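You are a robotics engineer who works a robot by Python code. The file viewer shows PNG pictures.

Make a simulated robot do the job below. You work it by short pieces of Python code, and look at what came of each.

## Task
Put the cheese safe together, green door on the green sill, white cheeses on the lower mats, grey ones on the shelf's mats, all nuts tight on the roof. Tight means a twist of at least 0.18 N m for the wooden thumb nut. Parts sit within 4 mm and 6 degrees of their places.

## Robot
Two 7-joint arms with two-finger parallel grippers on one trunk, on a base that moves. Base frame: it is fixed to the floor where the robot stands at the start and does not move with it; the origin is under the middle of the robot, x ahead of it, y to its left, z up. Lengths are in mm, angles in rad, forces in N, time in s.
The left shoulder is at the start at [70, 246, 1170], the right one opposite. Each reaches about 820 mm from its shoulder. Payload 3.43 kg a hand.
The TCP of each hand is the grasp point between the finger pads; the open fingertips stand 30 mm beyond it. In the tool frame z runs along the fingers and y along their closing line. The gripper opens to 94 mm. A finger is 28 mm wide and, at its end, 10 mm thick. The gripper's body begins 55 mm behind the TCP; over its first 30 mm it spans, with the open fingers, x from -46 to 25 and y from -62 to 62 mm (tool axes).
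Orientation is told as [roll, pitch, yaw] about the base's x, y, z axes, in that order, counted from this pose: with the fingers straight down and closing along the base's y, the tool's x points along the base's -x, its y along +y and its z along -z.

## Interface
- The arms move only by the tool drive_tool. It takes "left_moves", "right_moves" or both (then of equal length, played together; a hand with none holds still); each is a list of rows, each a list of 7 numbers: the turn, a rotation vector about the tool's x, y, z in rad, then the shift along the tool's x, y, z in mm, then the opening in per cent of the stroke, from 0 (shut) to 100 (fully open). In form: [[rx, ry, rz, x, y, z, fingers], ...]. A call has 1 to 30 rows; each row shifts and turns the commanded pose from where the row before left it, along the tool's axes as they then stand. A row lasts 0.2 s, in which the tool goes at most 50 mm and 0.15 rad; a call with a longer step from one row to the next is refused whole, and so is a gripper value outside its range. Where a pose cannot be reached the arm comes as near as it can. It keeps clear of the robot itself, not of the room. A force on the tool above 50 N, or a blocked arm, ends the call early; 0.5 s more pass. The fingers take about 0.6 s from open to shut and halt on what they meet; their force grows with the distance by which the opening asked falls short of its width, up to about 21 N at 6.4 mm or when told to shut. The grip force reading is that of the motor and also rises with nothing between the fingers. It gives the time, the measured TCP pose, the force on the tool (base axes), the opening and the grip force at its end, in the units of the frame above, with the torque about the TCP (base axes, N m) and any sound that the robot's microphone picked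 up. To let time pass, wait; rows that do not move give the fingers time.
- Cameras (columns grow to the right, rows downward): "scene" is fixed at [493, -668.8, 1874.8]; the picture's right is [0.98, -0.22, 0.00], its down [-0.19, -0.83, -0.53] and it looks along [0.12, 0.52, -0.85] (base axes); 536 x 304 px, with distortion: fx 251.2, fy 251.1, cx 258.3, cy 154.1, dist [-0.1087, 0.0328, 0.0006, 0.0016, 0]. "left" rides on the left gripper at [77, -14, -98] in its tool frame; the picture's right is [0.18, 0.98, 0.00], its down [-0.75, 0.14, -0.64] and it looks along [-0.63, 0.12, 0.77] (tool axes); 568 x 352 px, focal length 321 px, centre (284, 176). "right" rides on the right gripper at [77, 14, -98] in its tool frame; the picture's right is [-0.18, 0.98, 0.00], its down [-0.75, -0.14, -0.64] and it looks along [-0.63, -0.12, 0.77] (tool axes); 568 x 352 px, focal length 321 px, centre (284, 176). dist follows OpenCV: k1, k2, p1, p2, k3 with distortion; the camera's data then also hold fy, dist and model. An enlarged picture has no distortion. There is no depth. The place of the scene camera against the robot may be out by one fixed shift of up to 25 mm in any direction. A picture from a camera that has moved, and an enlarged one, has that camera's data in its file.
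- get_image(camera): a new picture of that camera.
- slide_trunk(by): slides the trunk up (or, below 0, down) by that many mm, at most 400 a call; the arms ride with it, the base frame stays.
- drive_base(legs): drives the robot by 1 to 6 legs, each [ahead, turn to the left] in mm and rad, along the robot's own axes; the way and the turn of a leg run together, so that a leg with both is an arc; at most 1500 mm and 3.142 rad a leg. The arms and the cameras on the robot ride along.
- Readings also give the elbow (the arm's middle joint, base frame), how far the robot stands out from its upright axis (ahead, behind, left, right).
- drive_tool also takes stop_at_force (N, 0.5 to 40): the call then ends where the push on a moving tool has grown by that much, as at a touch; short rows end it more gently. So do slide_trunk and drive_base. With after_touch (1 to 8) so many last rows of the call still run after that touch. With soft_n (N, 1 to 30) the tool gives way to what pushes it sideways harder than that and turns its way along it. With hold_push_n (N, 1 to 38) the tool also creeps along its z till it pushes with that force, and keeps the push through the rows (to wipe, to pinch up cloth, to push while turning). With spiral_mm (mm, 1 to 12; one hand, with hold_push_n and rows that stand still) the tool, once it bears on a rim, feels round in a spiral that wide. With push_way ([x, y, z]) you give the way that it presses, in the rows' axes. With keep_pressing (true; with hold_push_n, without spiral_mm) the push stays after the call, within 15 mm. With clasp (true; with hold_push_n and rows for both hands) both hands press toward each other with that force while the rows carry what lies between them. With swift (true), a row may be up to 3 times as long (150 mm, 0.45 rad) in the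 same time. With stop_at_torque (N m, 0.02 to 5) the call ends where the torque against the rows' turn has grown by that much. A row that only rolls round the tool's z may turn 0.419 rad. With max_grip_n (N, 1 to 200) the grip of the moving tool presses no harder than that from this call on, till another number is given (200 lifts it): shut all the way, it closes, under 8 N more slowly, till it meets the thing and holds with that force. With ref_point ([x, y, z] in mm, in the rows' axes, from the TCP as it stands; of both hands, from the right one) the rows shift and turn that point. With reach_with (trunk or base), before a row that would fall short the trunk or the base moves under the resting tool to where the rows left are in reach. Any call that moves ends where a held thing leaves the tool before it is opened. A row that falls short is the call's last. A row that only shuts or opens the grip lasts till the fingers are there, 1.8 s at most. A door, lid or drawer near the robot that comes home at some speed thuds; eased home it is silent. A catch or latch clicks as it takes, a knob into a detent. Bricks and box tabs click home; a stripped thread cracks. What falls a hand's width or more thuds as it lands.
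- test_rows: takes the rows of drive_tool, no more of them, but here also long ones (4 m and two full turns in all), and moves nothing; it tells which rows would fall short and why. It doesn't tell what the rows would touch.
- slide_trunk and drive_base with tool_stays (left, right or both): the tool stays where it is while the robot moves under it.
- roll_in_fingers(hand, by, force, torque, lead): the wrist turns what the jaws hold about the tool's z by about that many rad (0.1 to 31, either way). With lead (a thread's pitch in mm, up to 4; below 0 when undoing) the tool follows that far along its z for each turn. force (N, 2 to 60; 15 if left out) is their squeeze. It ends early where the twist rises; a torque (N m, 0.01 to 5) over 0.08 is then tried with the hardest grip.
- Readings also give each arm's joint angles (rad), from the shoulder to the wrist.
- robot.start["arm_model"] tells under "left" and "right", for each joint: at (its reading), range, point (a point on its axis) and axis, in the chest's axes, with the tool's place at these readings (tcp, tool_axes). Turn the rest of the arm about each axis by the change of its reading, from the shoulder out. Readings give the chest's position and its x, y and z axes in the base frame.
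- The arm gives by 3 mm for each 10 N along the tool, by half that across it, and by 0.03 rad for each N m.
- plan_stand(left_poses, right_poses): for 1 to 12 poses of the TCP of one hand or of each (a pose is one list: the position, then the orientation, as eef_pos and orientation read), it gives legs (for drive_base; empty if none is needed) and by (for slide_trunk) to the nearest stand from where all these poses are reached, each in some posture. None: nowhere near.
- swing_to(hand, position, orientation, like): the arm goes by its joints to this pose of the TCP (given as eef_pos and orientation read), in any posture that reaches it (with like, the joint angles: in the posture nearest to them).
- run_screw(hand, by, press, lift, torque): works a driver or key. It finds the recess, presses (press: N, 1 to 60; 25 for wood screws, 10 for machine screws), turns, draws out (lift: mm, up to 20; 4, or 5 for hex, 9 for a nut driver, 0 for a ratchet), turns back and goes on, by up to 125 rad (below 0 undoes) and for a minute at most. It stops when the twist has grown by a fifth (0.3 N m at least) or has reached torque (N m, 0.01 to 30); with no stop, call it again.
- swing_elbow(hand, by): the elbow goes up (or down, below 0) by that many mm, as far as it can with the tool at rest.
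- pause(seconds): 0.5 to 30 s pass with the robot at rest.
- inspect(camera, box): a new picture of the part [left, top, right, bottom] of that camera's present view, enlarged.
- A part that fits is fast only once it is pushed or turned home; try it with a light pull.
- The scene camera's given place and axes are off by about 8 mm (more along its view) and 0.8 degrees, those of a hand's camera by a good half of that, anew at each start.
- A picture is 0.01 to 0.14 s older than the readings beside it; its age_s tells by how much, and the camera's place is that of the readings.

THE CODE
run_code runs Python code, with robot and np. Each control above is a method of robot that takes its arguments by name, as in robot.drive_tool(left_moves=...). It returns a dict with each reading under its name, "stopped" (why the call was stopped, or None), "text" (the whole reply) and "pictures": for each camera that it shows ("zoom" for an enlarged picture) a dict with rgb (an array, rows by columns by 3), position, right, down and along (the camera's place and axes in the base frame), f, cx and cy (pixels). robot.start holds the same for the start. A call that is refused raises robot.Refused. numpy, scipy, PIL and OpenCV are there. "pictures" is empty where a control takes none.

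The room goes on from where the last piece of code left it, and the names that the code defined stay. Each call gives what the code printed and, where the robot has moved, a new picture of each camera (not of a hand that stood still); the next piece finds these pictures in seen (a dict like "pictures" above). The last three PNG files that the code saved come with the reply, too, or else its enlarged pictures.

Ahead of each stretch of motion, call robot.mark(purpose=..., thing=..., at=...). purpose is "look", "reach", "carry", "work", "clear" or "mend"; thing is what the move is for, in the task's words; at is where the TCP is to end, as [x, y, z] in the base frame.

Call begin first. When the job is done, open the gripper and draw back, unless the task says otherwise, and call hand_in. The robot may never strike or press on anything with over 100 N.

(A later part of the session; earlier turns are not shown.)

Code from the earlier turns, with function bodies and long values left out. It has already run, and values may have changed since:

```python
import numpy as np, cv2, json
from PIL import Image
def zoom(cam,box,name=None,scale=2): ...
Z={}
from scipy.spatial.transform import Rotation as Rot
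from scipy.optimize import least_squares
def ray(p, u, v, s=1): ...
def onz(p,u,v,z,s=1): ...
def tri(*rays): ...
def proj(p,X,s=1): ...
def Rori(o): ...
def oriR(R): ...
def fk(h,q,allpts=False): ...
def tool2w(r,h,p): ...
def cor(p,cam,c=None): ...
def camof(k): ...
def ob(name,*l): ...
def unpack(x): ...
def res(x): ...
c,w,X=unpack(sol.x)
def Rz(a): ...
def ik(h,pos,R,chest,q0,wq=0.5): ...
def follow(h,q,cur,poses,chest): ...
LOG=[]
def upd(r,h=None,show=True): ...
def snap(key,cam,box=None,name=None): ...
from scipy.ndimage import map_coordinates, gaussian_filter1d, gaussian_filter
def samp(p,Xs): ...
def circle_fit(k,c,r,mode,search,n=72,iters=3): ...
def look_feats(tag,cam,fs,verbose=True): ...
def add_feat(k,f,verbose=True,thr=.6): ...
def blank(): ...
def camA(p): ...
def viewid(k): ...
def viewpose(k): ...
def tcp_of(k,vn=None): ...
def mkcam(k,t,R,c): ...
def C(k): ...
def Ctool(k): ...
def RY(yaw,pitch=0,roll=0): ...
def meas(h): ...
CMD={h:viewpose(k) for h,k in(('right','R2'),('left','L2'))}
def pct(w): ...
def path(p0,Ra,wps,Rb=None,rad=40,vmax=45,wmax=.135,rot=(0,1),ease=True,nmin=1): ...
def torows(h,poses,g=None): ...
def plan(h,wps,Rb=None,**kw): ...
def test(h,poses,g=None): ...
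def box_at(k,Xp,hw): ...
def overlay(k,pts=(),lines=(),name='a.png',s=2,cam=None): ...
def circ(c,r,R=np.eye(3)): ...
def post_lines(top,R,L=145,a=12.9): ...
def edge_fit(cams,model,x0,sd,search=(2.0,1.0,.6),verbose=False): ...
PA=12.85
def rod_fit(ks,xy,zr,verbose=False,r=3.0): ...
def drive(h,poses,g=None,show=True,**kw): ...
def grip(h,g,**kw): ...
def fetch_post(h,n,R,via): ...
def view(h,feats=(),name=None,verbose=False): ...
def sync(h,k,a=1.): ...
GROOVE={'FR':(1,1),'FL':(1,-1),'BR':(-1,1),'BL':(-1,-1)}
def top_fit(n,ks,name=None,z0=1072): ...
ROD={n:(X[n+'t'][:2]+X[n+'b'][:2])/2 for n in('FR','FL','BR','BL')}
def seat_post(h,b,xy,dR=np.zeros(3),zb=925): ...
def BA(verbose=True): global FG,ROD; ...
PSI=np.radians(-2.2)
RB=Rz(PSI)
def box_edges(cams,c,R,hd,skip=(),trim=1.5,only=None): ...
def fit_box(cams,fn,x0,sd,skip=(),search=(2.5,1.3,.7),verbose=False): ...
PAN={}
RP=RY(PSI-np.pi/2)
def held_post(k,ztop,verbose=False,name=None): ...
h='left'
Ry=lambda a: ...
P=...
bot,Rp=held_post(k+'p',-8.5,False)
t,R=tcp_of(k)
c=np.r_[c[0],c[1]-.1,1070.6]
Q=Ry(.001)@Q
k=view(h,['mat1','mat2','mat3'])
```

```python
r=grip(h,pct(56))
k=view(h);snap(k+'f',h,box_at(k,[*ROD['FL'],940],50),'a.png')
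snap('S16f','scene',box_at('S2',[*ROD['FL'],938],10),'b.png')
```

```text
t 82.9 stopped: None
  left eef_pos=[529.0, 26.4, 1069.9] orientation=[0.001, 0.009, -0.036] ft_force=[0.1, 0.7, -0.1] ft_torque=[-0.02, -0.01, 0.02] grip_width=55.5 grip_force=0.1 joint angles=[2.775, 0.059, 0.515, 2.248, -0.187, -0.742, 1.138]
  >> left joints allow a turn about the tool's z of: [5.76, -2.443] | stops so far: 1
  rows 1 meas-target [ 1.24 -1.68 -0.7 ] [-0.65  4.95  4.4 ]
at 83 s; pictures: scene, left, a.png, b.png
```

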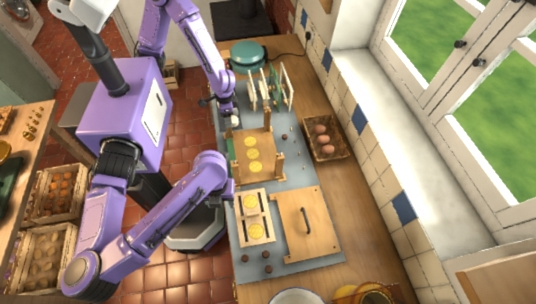

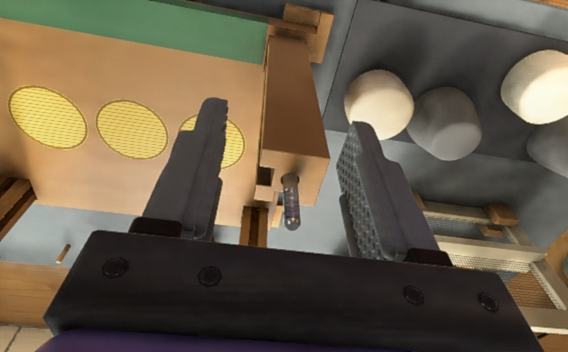

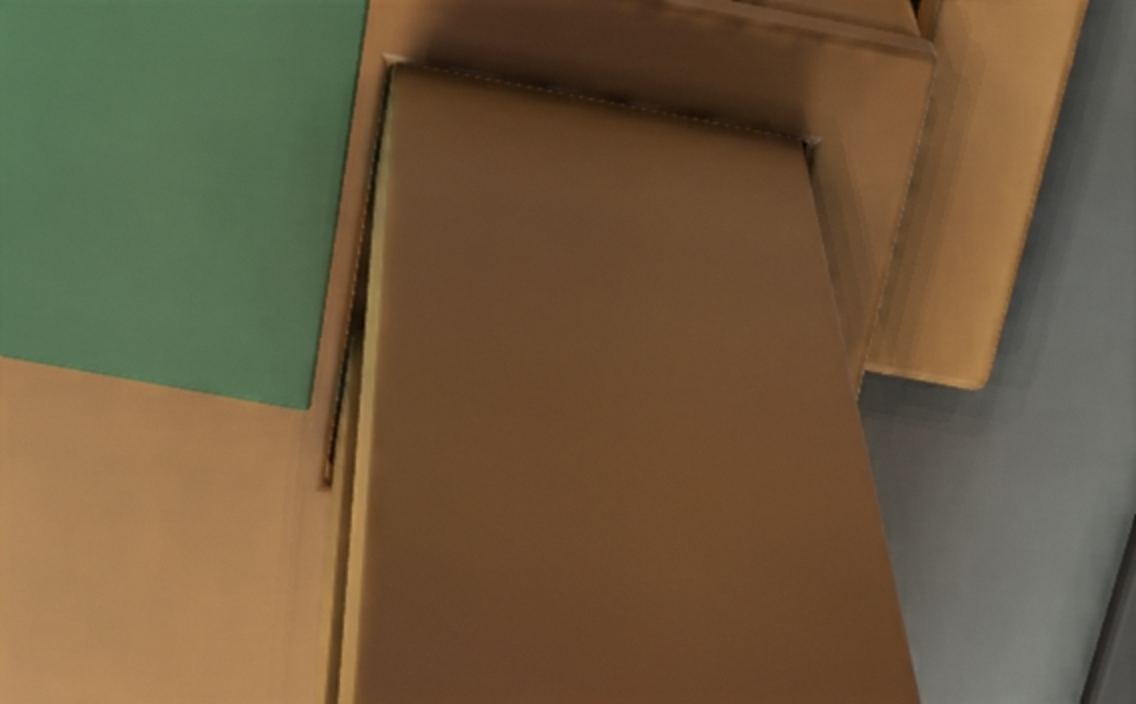

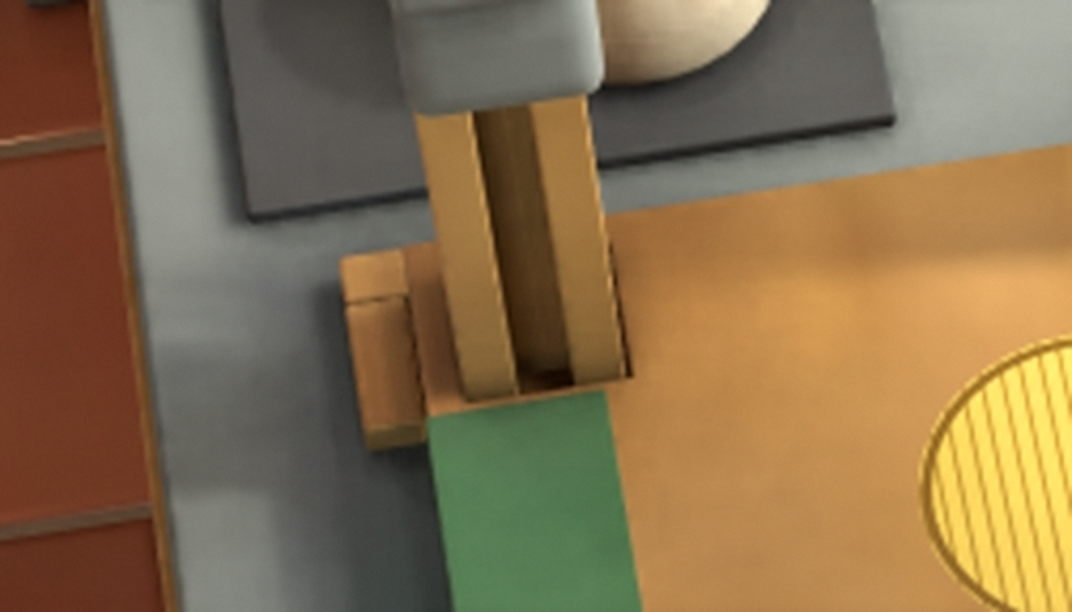

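```python
sync(h,k,.5);c=CMD[h][0];D=PAN['door']
robot.mark(purpose='reach',thing='green door',at=[791,232,1053])
P=plan(h,[[c[0],c[1],1165],[*D[:2],1165],[*D[:2],1053]],RP,rad=[30,45],rot=(.15,.78));test(h,P)
r=drive(h,P,np.interp(np.arange(len(P)),[2,len(P)-4],[pct(56),pct(36)]))
k=view(h,name='a.png')
for n in('FL','FR','BR','BL'):
    snap('S17'+n,'scene',box_at('S2',[*ROD[n],1075],10));top_fit(n,['S17'+n],None,1073)
snap('S17d','scene',box_at('S2',[*D[:2],1040],30),'b.png');
```

```text
every row is in reach
t 87.1 stopped: None
  left eef_pos=[790.7, 231.8, 1052.5] orientation=[0.003, -0.004, -1.614] ft_force=[0.0, 0.2, -0.5] ft_torque=[-0.02, -0.05, 0.01] grip_width=35.6 grip_force=0.1 joint angles=[2.086, 0.824, 0.766, 1.401, -0.716, -1.48, -0.614]
  >> left joints allow a turn about the tool's z of: [2.618, -4.538] | stops so far: 1
  rows 18 meas-target [-0.46 -0.27 -0.5 ] [-4.12 -2.83 -4.8 ]
FL top [ 527.76   26.82 1073.05] off [-0.31 -0.24] yaw -0.4 sd [0.06 0.55 0.64]
FR top [ 519.08 -203.29 1073.83] off [-0.18 -0.52] yaw -0.0 sd [0.05 0.7  1.19]
BR top [ 689.09 -209.37 1073.07] off [0.11 0.1 ] yaw 0.1 sd [0.18 0.43 0.74]
BL top [ 698.52   20.16 1072.81] off [ 0.55 -0.18] yaw 0.1 sd [0.16 0.51 0.6 ]
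at 87 s; pictures: scene, left, a.png, b.png
```

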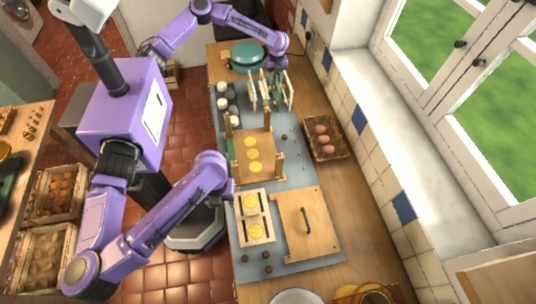

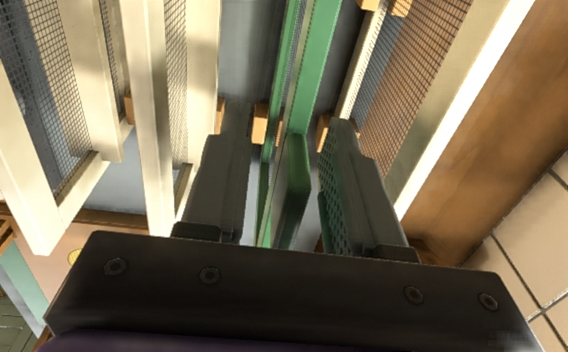

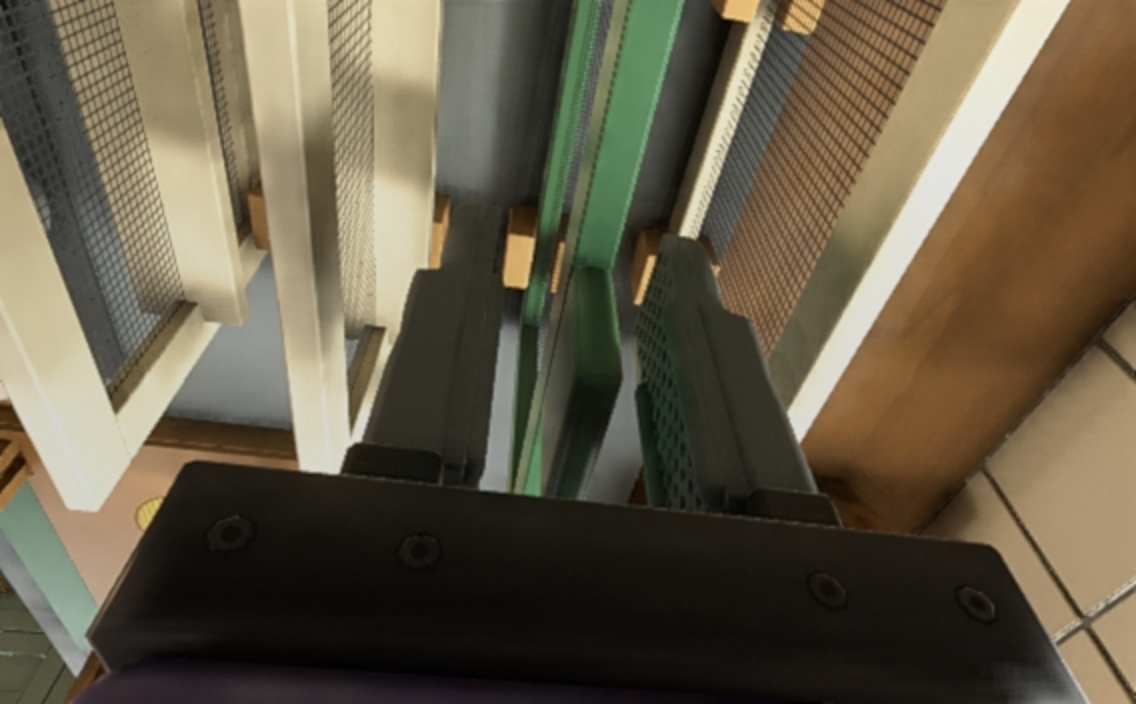

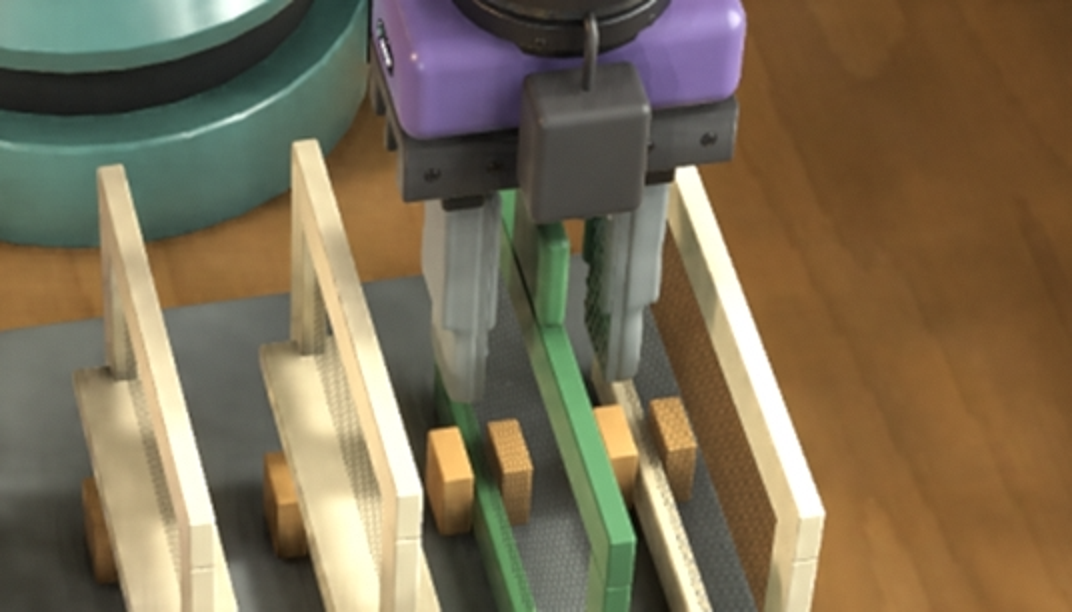

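```python
POSTTOP={'FL':np.array([527.76,26.82]),'FR':np.array([519.08,-203.1]),'BR':np.array([689.09,-209.37]),'BL':np.array([698.52,20.16])}
r=grip(h,0)
k=view(h);t,R=tcp_of(k);door_t=R.T@(D[:3]-t);print('door top centre in tool',door_t)
tgt=(POSTTOP['FL']+POSTTOP['FR'])/2;c=CMD[h][0]
robot.mark(purpose='carry',thing='green door',at=[*tgt.round(),1074])
o=(RP@door_t)[:2]*0
P=plan(h,[[c[0],c[1],1262],[*tgt,1262],[*tgt,1219]],RP,rad=[60,14]);test(h,P)
r=drive(h,P)
k=view(h,['mat1','mat2','mat3','sm1','sm2','roofFL','roofBL'],verbose=True,name='a.png')
snap('S18a','scene',box_at('S2',[*POSTTOP['FL'],1085],10),'b.png');snap('S18b','scene',box_at('S2',[*POSTTOP['FR'],1085],10),'c.png');
```

```text
t 87.7 stopped: None
  left eef_pos=[790.7, 231.7, 1052.6] orientation=[0.003, -0.004, -1.614] ft_force=[-0.3, 0.0, -0.1] ft_torque=[-0.02, 0.01, 0.01] grip_width=11.8 grip_force=22.1 joint angles=[2.086, 0.824, 0.766, 1.401, -0.716, -1.48, -0.614]
  >> left joints allow a turn about the tool's z of: [2.618, -4.538] | stops so far: 1
  rows 1 meas-target [-0.46 -0.37 -0.4 ] [-4.12 -2.83 -4.8 ]
door top centre in tool [0.99 1.36 3.02]
every row is in reach
t 91.5 stopped: None
  left eef_pos=[521.4, -87.0, 1218.5] orientation=[0.003, -0.004, -1.614] ft_force=[-0.1, -0.1, 0.1] ft_torque=[-0.02, 0.0, 0.02] grip_width=11.7 grip_force=21.4 joint angles=[2.599, 0.204, 1.047, 1.827, -0.173, -1.478, 0.183]
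  >> left joints allow a turn about the tool's z of: [4.363, -3.316] | stops so far: 1
  rows 16 meas-target [-2.02  1.14 -0.5 ] [-4.12 -2.83 -4.8 ]
L29_mat1 mat1 [-1.17 -0.92  0.  ] r 28.59 q 0.86 True
L29_mat2 mat2 [-1.09 -0.94  0.  ] r 28.48 q 0.65 True
L29_sm1 sm1 [ 4.14 -0.18  0.  ] r 28.80 q 0.38 False
L29_sm2 sm2 [ 0.06 -3.04  0.  ] r 28.40 q 0.35 False
L29_roofFL roofFL [2.84 0.88 0.  ] r 4.58 q 0.54 False
L29_roofBL roofBL [-0.53 -1.51  0.  ] r 3.99 q 0.78 True
at 91 s; pictures: scene, left, a.png, b.png, c.png
```

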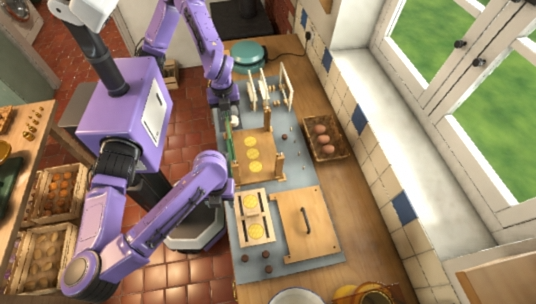

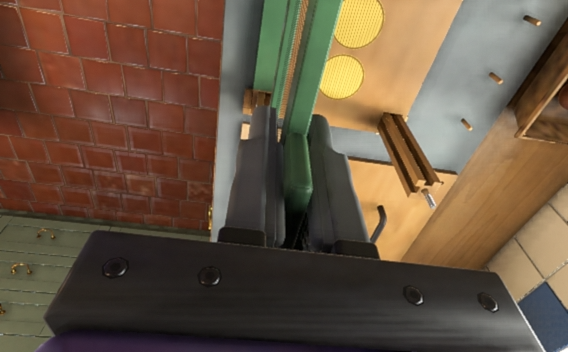

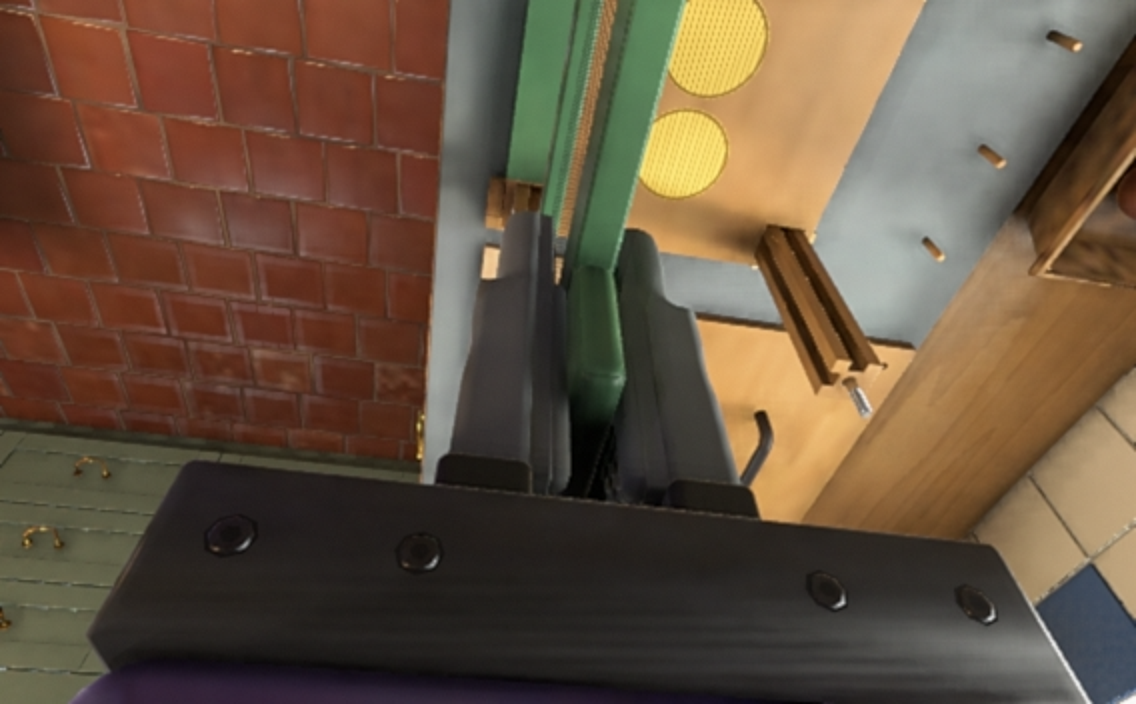

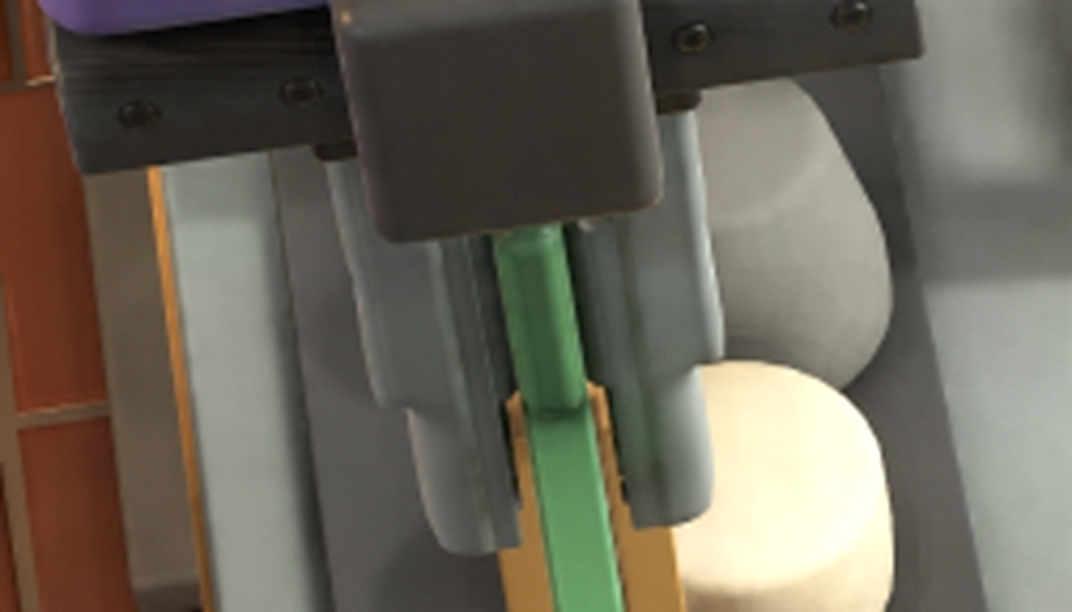

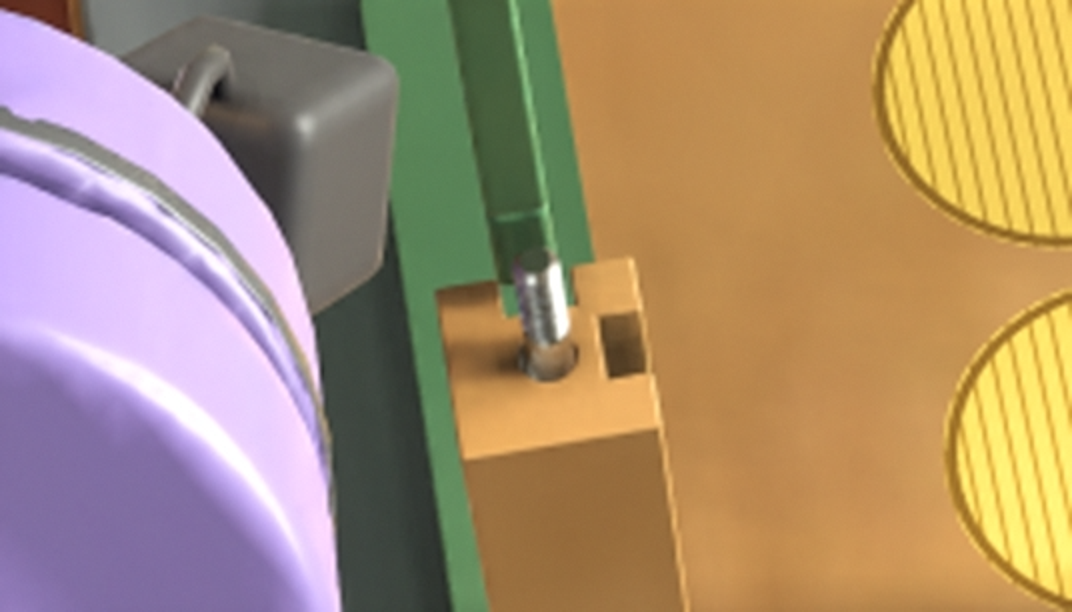

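```python
BA(False);kd=k
snap(kd+'d',h,[235,0,365,140]);snap('S18c','scene',box_at('S2',[520,-185,1150],22))
t,R=tcp_of(kd);print('tcp',t,Rot.from_matrix(R@RP.T).as_rotvec()*1e3,'cmd',CMD[h][0])
TH=7.1;PH=137.;WD=213.6;WS=153.8
def pan_pose(x,yaw0): return x[:3],Rot.from_rotvec(x[3:6]).as_matrix()@Rz(yaw0)
cams=[C(kd+'d'),C('S18c'),C('S18b')]
def model(x):
    c,Rw=pan_pose(x,PSI);F=lambda u,v,w:c+Rw@np.array([u*TH/2,v,-w]);e=-WD/2
    return [(0,F(1,24,0),F(1,52,0)),(0,F(-1,24,0),F(-1,52,0)),(0,F(-1,-45,PH),F(-1,25,PH)),
            (1,F(1,e,3),F(1,e,110)),(1,F(-1,e,3),F(-1,e,110)),(1,F(1,e+3,0),F(1,-40,0)),(1,F(-1,e+3,0),F(-1,-40,0)),(1,F(-.7,e,0),F(.7,e,0)),
            (2,F(-1,e,80),F(-1,e,PH-2)),(2,F(1,e,80),F(1,e,PH-12))]
x0=np.r_[t+R@(door_t*[1,0,1]),Rot.from_matrix(R@RP.T).as_rotvec()*[0,1,1]];print(x0)
x,e=edge_fit(cams,model,x0,[1,.7,.6,.004,.006,.006],verbose=True);print(x[:3],x[3:]*1e3,e[:3],e[3:]*1e3)
M=model(x);overlay(kd+'d',[],[[a,b] for i,a,b in M if i==0],'a.png');overlay('S18c',[],[[a,b] for i,a,b in M if i>0]+[[pan_pose(x,PSI)[0]+pan_pose(x,PSI)[1]@[u,-WD/2,-PH] for u in(-3.5,3.5)]],'b.png')
c,Rw=pan_pose(x,PSI)
for n,s in(('FL',1),('FR',-1)):
    q=c+Rw@[0,s*WD/2,-PH];print(n,'corner rel. post',RB.T@(q-np.r_[POSTTOP[n],1073]))
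```

```text
tcp [ 521.78  -87.32 1217.79] [-3.01 -3.39 -4.37] cmd [ 523.42  -88.14 1219.  ]
[ 521.84  -86.34 1214.76   -0.     -0.     -0.  ]
edges [(0, 24, -1.3), (1, 24, 1.1), (2, 21, -0.2), (3, 24, 0.2), (4, 24, 0.1), (6, 5, 1.8), (7, 4, -0.0), (8, 23, 0.2), (9, 19, -0.3)]
[ 522.12  -86.3  1214.5 ] [ 0.41  2.03 -0.89] [0.11 0.43 0.53] [3.65 0.72 0.76]
FL corner rel. post [-1.47 -6.41  4.54]
FR corner rel. post [-1.82 10.08  4.47]
at 91 s; pictures: a.png, b.png
```

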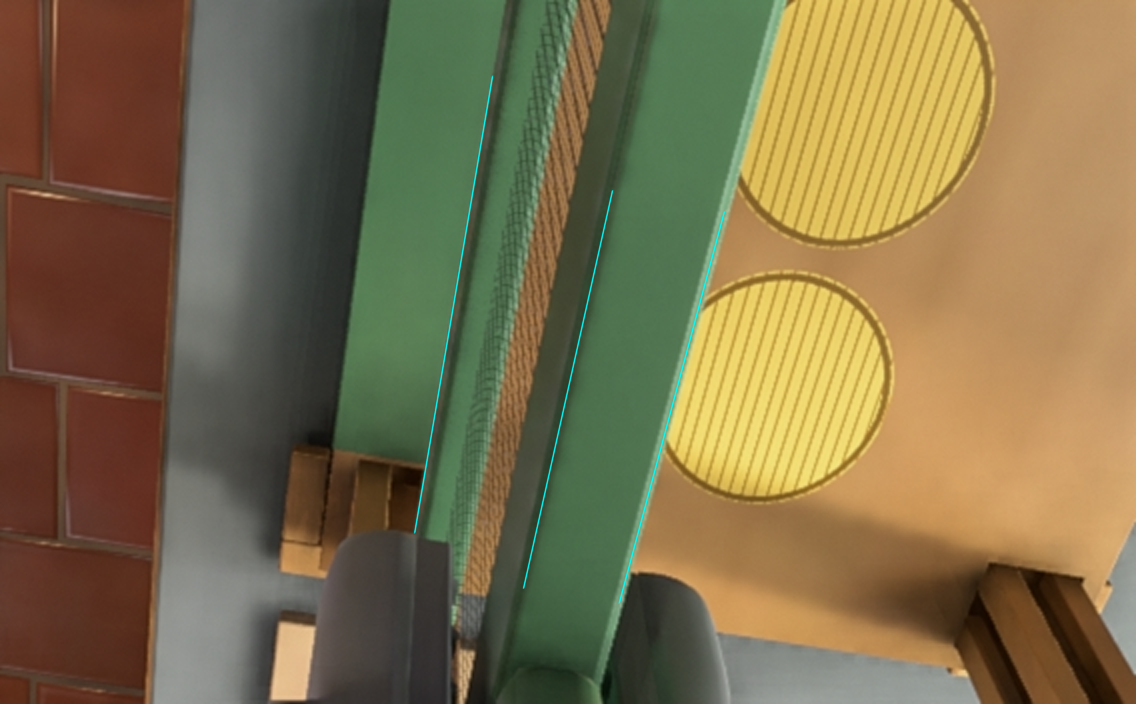

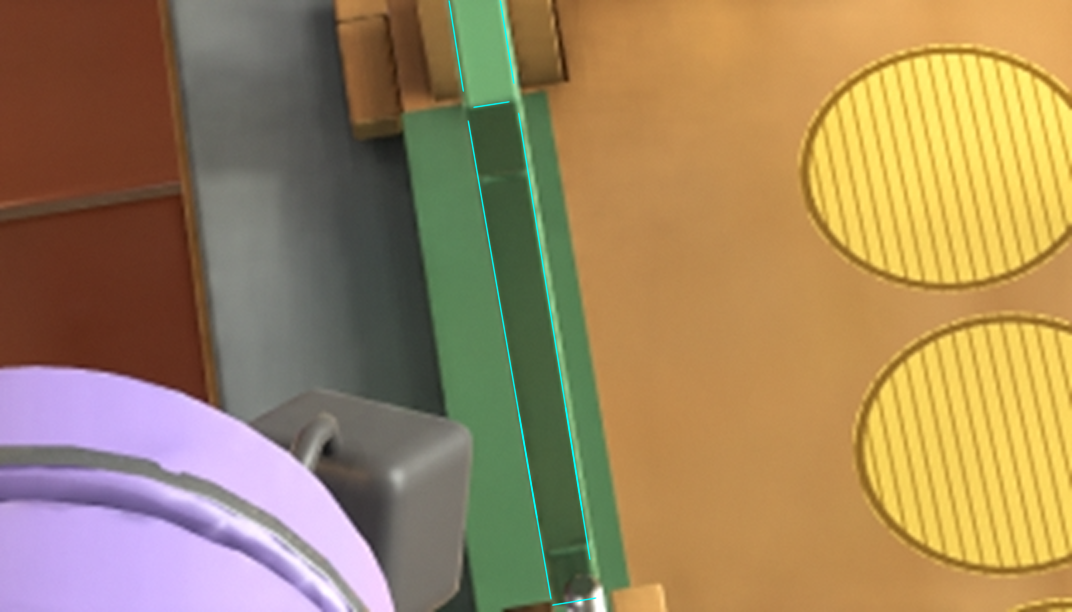

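```python
def groove_lines(n,z=1073):
    gx,gy=GROOVE[n];a=PA;P=[(-a,-a),(a,-a),(a,-4.7),(7,-4.7),(7,4.7),(a,4.7),(a,a),(4.7,a),(4.7,7),(-4.7,7),(-4.7,a),(-a,a),(-a,-a)]
    return [[np.r_[POSTTOP[n],z]+RB@[u*gx,v*gy,0] for u,v in P]]
F=lambda u,v,w:c+Rw@np.array([u*TH/2,v,-w])
p=C('S18b');im=cv2.resize(Z['S18b']['rgb'],None,fx=6,fy=6,interpolation=cv2.INTER_CUBIC)
for L in groove_lines('FR')+[[F(-1,-WD/2,PH-14),F(-1,-WD/2,PH),F(1,-WD/2,PH),F(1,-WD/2,PH-14)]]:
    cv2.polylines(im,[np.round(proj(p,np.array(L),6)*16).astype(np.int32)],False,(0,255,255),1,cv2.LINE_AA,4)
Image.fromarray(im[550:1150,1250:2050]).save('a.png')
```

```text
at 91 s; pictures: a.png
```

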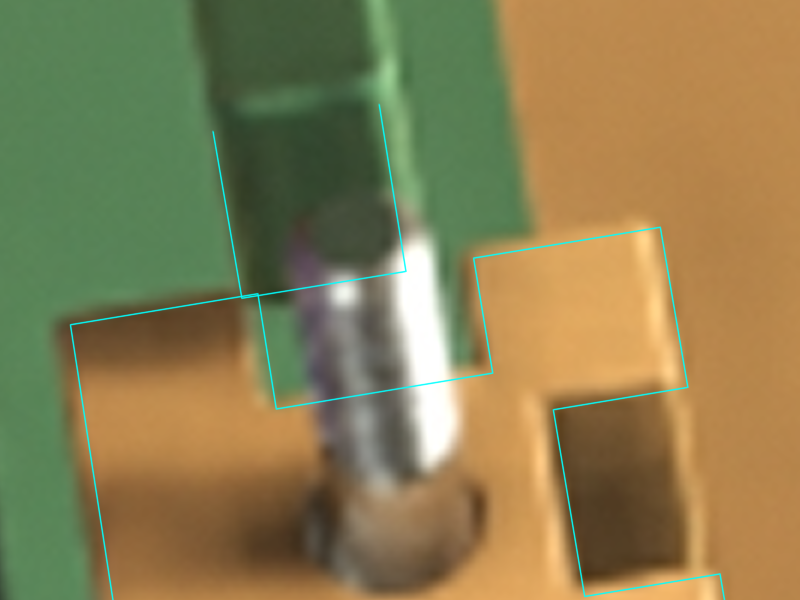

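```python
c,Q=CMD[h];a=c+[1.35,-1.25,-1.5]
P=[(a,Q),(a-[0,0,.5],Q)]+path(a-[0,0,.5],Q,[[*a[:2],1069]],vmax=20,ease=False)
r=drive(h,P,stop_at_force=6)
k=view(h,['mat1','mat2','mat3'])
snap('S19b','scene',box_at('S2',[*POSTTOP['FR'],1085],10),'a.png');
```

```text
t 98.5 stopped: stopped in row 10 (left hand): the force on the tool changed by as much as was asked; the commanded pose now lies on the row's line, as far along as the tool got
  left eef_pos=[523.9, -89.7, 1075.0] orientation=[0.001, -0.004, -1.614] ft_force=[0.3, -1.0, 1.1] ft_torque=[-0.01, 0.0, 0.0] grip_width=11.7 grip_force=21.3 joint angles=[2.395, 0.084, 0.908, 1.941, -0.52, -1.07, 0.169]
  >> left joints allow a turn about the tool's z of: [4.363, -2.094] | stops so far: 1 | stopped in row 10 (left hand): the force on the tool changed by as much as was asked; the commanded pose now lies on the row's line, as far along as the tool got
  rows 10 meas-target [-0.87 -0.31  6.  ] [-4.04 -0.84 -4.8 ]
at 98 s; pictures: scene, left, a.png
```

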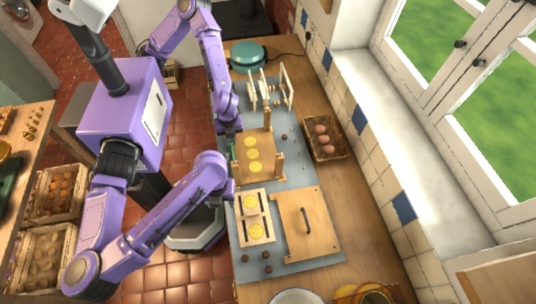

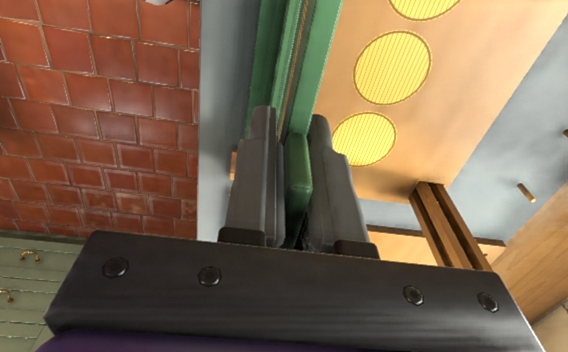

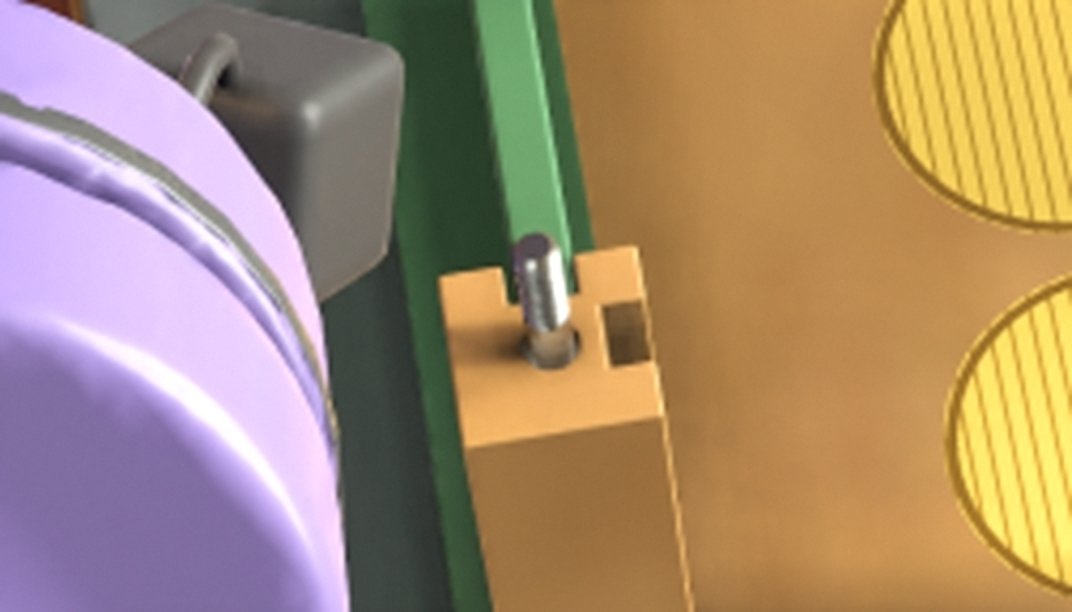

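```python
TH72=np.linspace(0,2*np.pi,90,endpoint=False);CIR=np.c_[np.cos(TH72),np.sin(TH72),0*TH72]
def rev_pts(c,prof,R=np.eye(3)): return np.concatenate([(CIR*r+[0,0,z])@R.T+c for r,z in prof])
def sil_fit(cams,fn,x0,sd,search=(3,1.5,.8),nd=48,mask=None):
    x=np.array(x0,float);x0=x.copy();sd=np.array(sd,float);a=np.linspace(0,2*np.pi,nd,endpoint=False);N=np.c_[np.cos(a),np.sin(a)]
    for s in search:
        data=[];W3=fn(x)
        for ci,p in enumerate(cams):
            uv=proj(p,W3);H,W=p['rgb'].shape[:2];im=p['rgb'].astype(float);ppm=p['f']/((W3.mean(0)-p['position'])@p['along'])
            for j,n in enumerate(N):
                q0=uv[(uv@n).argmax()];sp=max(s*ppm,1.5);ss=np.arange(-sp-3,sp+3.01,.25);q=q0+ss[:,None]*n
                if q.min()<1 or q[:,0].max()>W-2 or q[:,1].max()>H-2: continue
                if mask is not None and not mask(ci,q0): continue
                V=np.stack([map_coordinates(im[...,c],[q[:,1],q[:,0]],order=1) for c in range(3)],-1)
                g=np.linalg.norm(gaussian_filter1d(V,4,axis=0,order=1,mode='nearest'),axis=-1)*4;g[np.abs(ss)>sp]=0;i=g.argmax()
                if g[i]<3 or g[i-1]==0 or g[i+1]==0: continue
                data.append((ci,j,q[i]@n,ppm))
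        D_=np.array(data);ci_=D_[:,0].astype(int);j_=D_[:,1].astype(int)
        def f(x):
            W3=fn(x);S=np.array([(proj(p,W3)@N.T).max(0) for p in cams])
            return np.r_[(S[ci_,j_]-D_[:,2])/np.maximum(D_[:,3]*.4,.6),(x-x0)/sd]
        so=least_squares(f,x,loss='cauchy',f_scale=1.2,x_scale=sd,diff_step=1e-5);x=so.x
    return x,np.sqrt(np.diag(np.linalg.pinv(so.jac.T@so.jac))),len(data)
def sil_draw(k,Ws,name,cam=None):
    p=cam or C(k);im=cv2.resize(Z[k]['rgb'],None,fx=2,fy=2,interpolation=cv2.INTER_CUBIC)
    for W3 in Ws: cv2.polylines(im,[cv2.convexHull(np.round(proj(p,W3,2)*16).astype(np.int32))],True,(0,255,255),1,cv2.LINE_AA,4)
    Image.fromarray(im).save(name)
SL=914.5
def prof(x): H,r0,r1,r2=x;return [(r0,0),((r0+r1*3)/4,H*.12),(r1,H*.35),((r1*1.2+r2*.8)/2,H*.72),(r2,H*.95),(r2-2,H)]
CH={}
for nm,(u,v),zt_,ks in(('W1',(548,434),948,['mat','l2','r2','cab2']),('G1',(544,335),963,['mat','l2','cab2']),('W2',(450,277),948,['mat','l2']),('G2',(513,178),963,['mat','l2']),('W3',(445,127),948,['mat','l2'])):
    c=onz(C('mat'),u,v,zt_,2);x0=[c[0],c[1]]+([34,22,24,21] if nm[0]=='W' else [48,24,24,15])
    fn=lambda x:rev_pts(np.r_[x[:2],SL],prof(x[2:]))
    x,e,n=sil_fit([C(k) for k in ks],fn,x0,[3,3,4,3,3,3],search=(4,2.5,1.5,.8));CH[nm]=x;print(nm,x,e[:3],n)
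Ws=[rev_pts(np.r_[x[:2],SL],prof(x[2:])) for x in CH.values()]
sil_draw('mat',Ws,'a.png');sil_draw('l2',Ws,'b.png');print(X['slate_br'])
```

```text
W1 [556.24 107.6   33.11  21.9   25.55  24.74] [0.11 0.11 0.26] 156
G1 [565.59 168.82  49.4   24.62  25.49  15.  ] [0.23 0.18 1.56] 57
W2 [522.22 232.69  34.44  19.88  25.36  24.91] [0.13 0.26 0.62] 64
G2 [568.66 291.78  48.67  24.43  26.92  18.07] [0.16 0.26 1.15] 71
W3 [538.39 354.39  35.14  17.32  25.21  24.74] [0.14 0.42 0.67] 82
[593.53  70.53 914.36]
at 98 s; pictures: a.png, b.png
```

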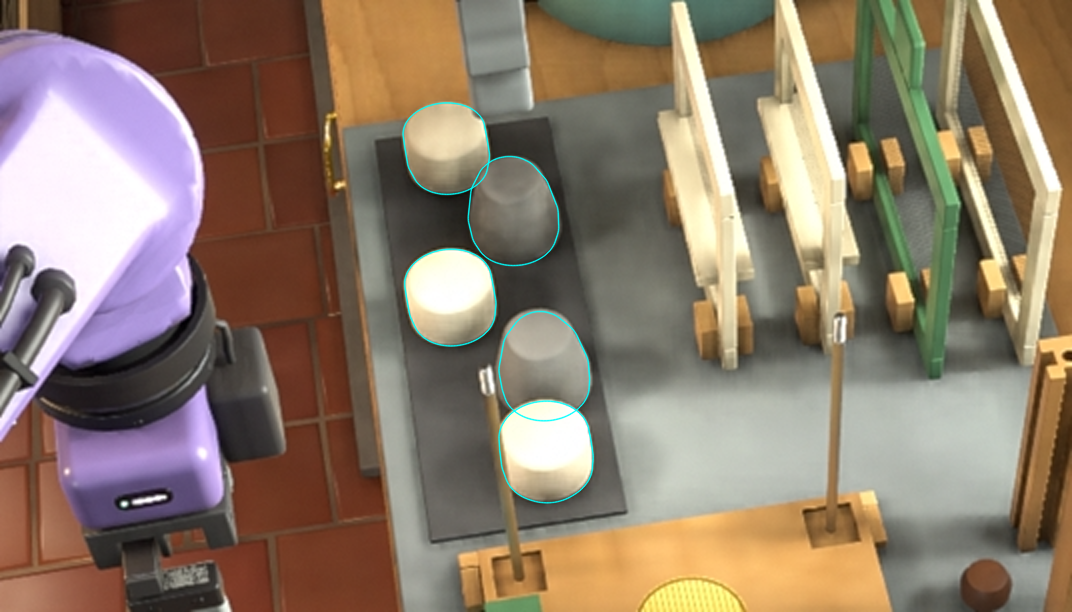

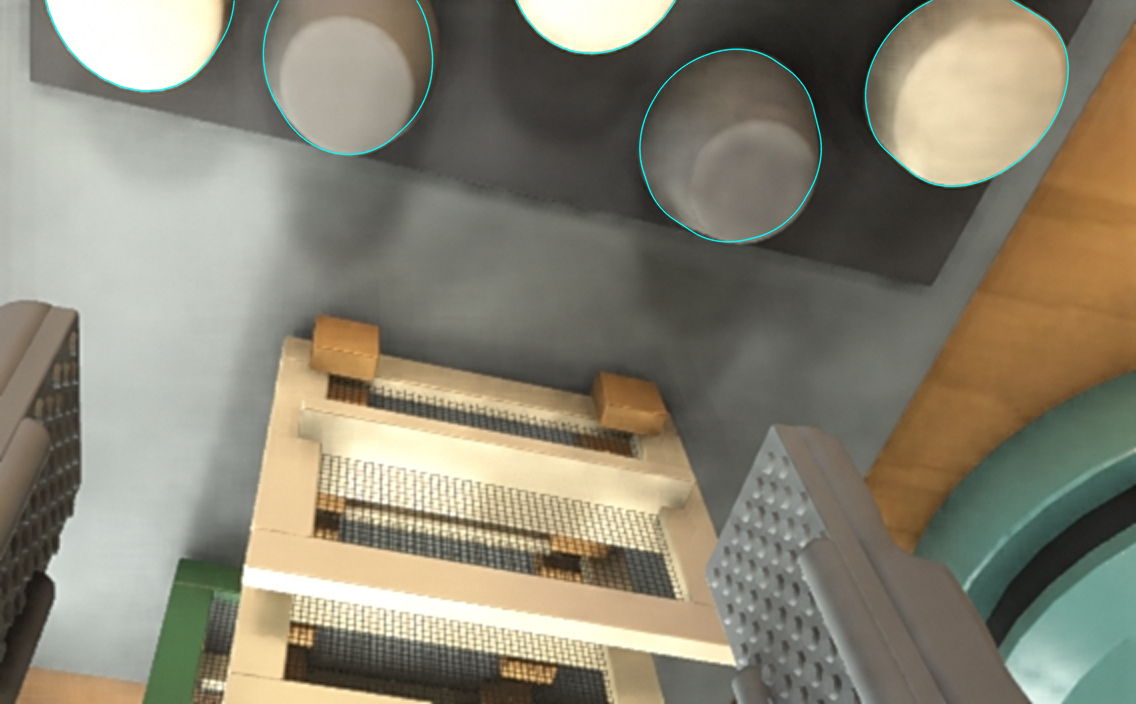

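```python
robot.mark(purpose='clear',thing='green door',at=[524,-88,1150])
grip(h,pct(36),show=False);sync(h,k,.5)
c=CMD[h][0];W=CH['W1']
robot.mark(purpose='reach',thing='white cheese',at=[*W[:2].round(),949])
P=plan(h,[[c[0],c[1],1165],[*W[:2],1165],[*W[:2],949]],RP,rad=[25,40]);test(h,P)
r=drive(h,P,np.interp(np.arange(len(P)),[2,len(P)-5],[pct(36),pct(74)]))
k=view(h,name='a.png')
def cheese_in_tool(k,nm,zb,name=None,x0=(0,0),fingers=True):
    cam=Ctool(k);sh=CH[nm][2:];Rf=np.diag([1.,-1,-1])
    fn=lambda x:rev_pts(np.r_[x[:2],x[2]],prof([sh[0],*(sh[1:]+x[3])]),Rf)
    cu=proj(cam,[0,0,zb-15])[0];hw=cam['f']*15/150
    x,e,n=sil_fit([cam],fn,[*x0,zb,0],[2,2,.5,.5],search=(3,1.5,.8),mask=(lambda ci,q:abs(q[0]-cu)<hw*1.25) if fingers else None,nd=72)
    if name: sil_draw(k,[fn(x)],name,cam)
    print(nm,'in tool',x,e[:2],n);return x[:3]
t,R=tcp_of(k);snap(k+'c',h,[200,70,380,230]);ct=cheese_in_tool(k+'c','W1',t[2]-SL,'b.png',fingers=False)
```

```text
every row is in reach
t 102.0 stopped: None
  left eef_pos=[557.4, 107.5, 950.6] orientation=[-0.002, 0.003, -1.613] ft_force=[1.0, 0.1, 2.4] ft_torque=[-0.03, 0.0, 0.01] grip_width=74.4 grip_force=0.9 joint angles=[2.211, 0.637, 0.517, 2.244, -1.253, -0.918, 0.131]
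  >> left joints allow a turn about the tool's z of: [3.142, -4.538] | stops so far: 1
  rows 13 meas-target [ 1.16 -0.1   1.6 ] [ 3.08  1.88 -3.8 ]
W1 in tool [ 0.4   1.36 35.76  0.01] [0.52 0.36] 11
at 102 s; pictures: scene, left, a.png, b.png
```

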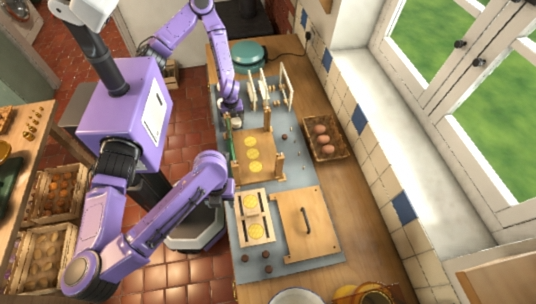

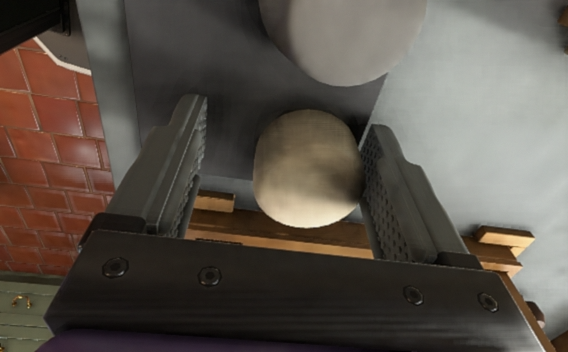

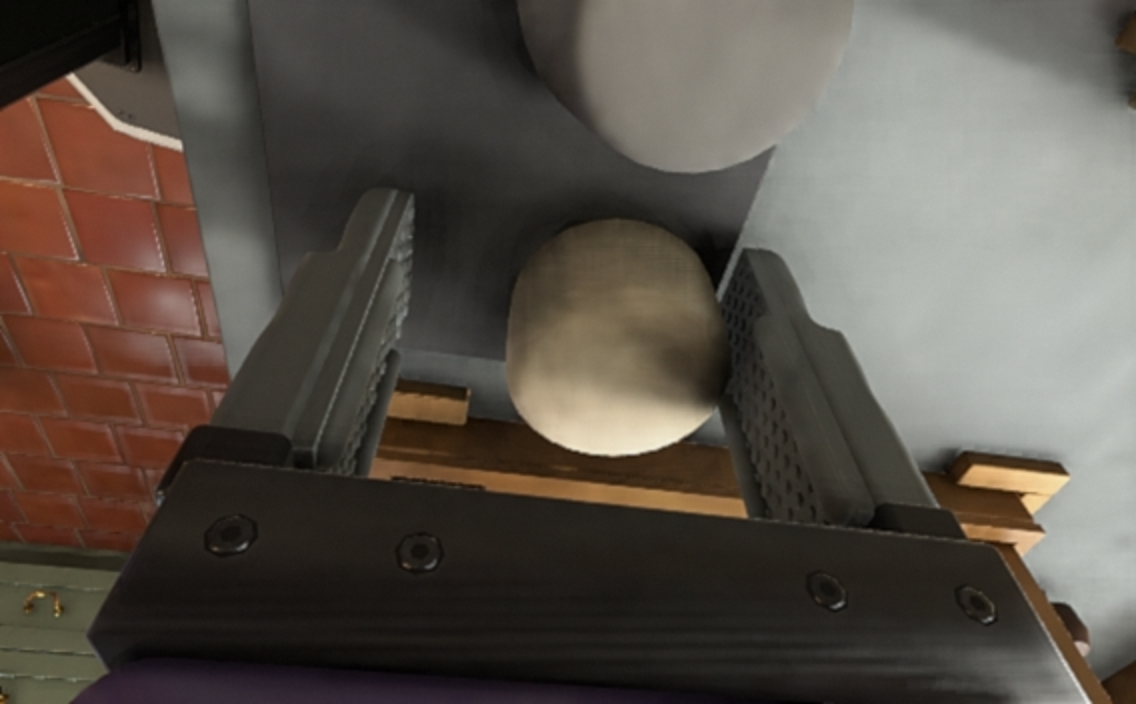

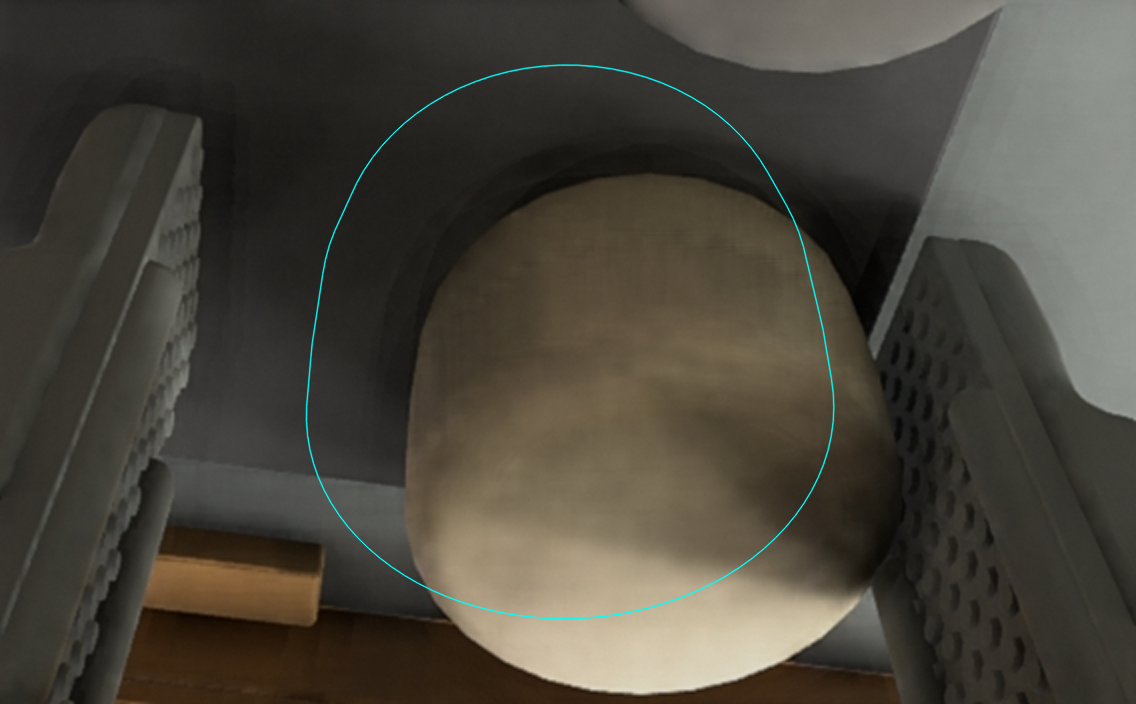

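```python
Ws=[rev_pts(np.r_[x[:2],SL],prof(x[2:])) for x in CH.values()]
sil_draw(k,Ws[:2],'a.png');sil_draw('L27',Ws[:3],'b.png')
snap('S20','scene',[205,70,260,140]);sil_draw('S20',Ws,'c.png')
print(LOG[-1]['text'])
print(np.array([p[0] for p in P]))
```

```text
t: 102.0
left_eef_pos: [557.4, 107.5, 950.6]
left_orientation: [-0.002, 0.003, -1.613]
left_ft_force: [1.0, 0.1, 2.4]
left_ft_torque: [-0.03, 0.0, 0.01]
left_grip_width: 74.4
left_grip_force: 0.9
left_joint angles: [2.211, 0.637, 0.517, 2.244, -1.253, -0.918, 0.131]
left_elbow: [511.6, 342.0, 1376.7]
right_eef_pos: [452.9, -366.1, 1154.1]
right_orientation: [0.0, -0.001, -1.809]
right_ft_force: [0.0, 0.8, 0.3]
right_ft_torque: [0.0, 0.02, -0.01]
right_grip_width: 56.0
right_grip_force: 0.1
right_joint angles: [2.663, 1.395, 0.75, 2.297, 1.18, 2.046, -1.379]
right_elbow: [169.0, -542.5, 1301.9]
left joints allow a turn about the tool's z of: [3.142, -4.538]
trunk travel left (down, up): [-832.0, 8.0]
robot x, y, heading: [157.2, -1.3, -0.207]
stands out: [425.0, 272.0, 483.0, 600.0]
chest position: [156.2, -0.8, 1251.7]
chest axes: [[0.9796, -0.2009, -0.0002], [0.2009, 0.9796, -0.0001], [0.0002, 0.0001, 1.0]]
stops so far: 1
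[[ 524.05  -89.98 1097.66]
 [ 524.05  -89.98 1139.38]
 [ 528.16  -64.75 1165.  ]
 [ 534.87  -23.58 1165.  ]
 [ 541.58   17.6  1165.  ]
 [ 548.29   58.78 1165.  ]
 [ 554.6    97.53 1155.04]
 [ 556.24  107.6  1115.89]
 [ 556.24  107.6  1074.17]
 [ 556.24  107.6  1032.45]
 [ 556.24  107.6   990.72]
 [ 556.24  107.6   961.52]
 [ 556.24  107.6   949.  ]]
at 102 s; pictures: a.png, b.png, c.png
```

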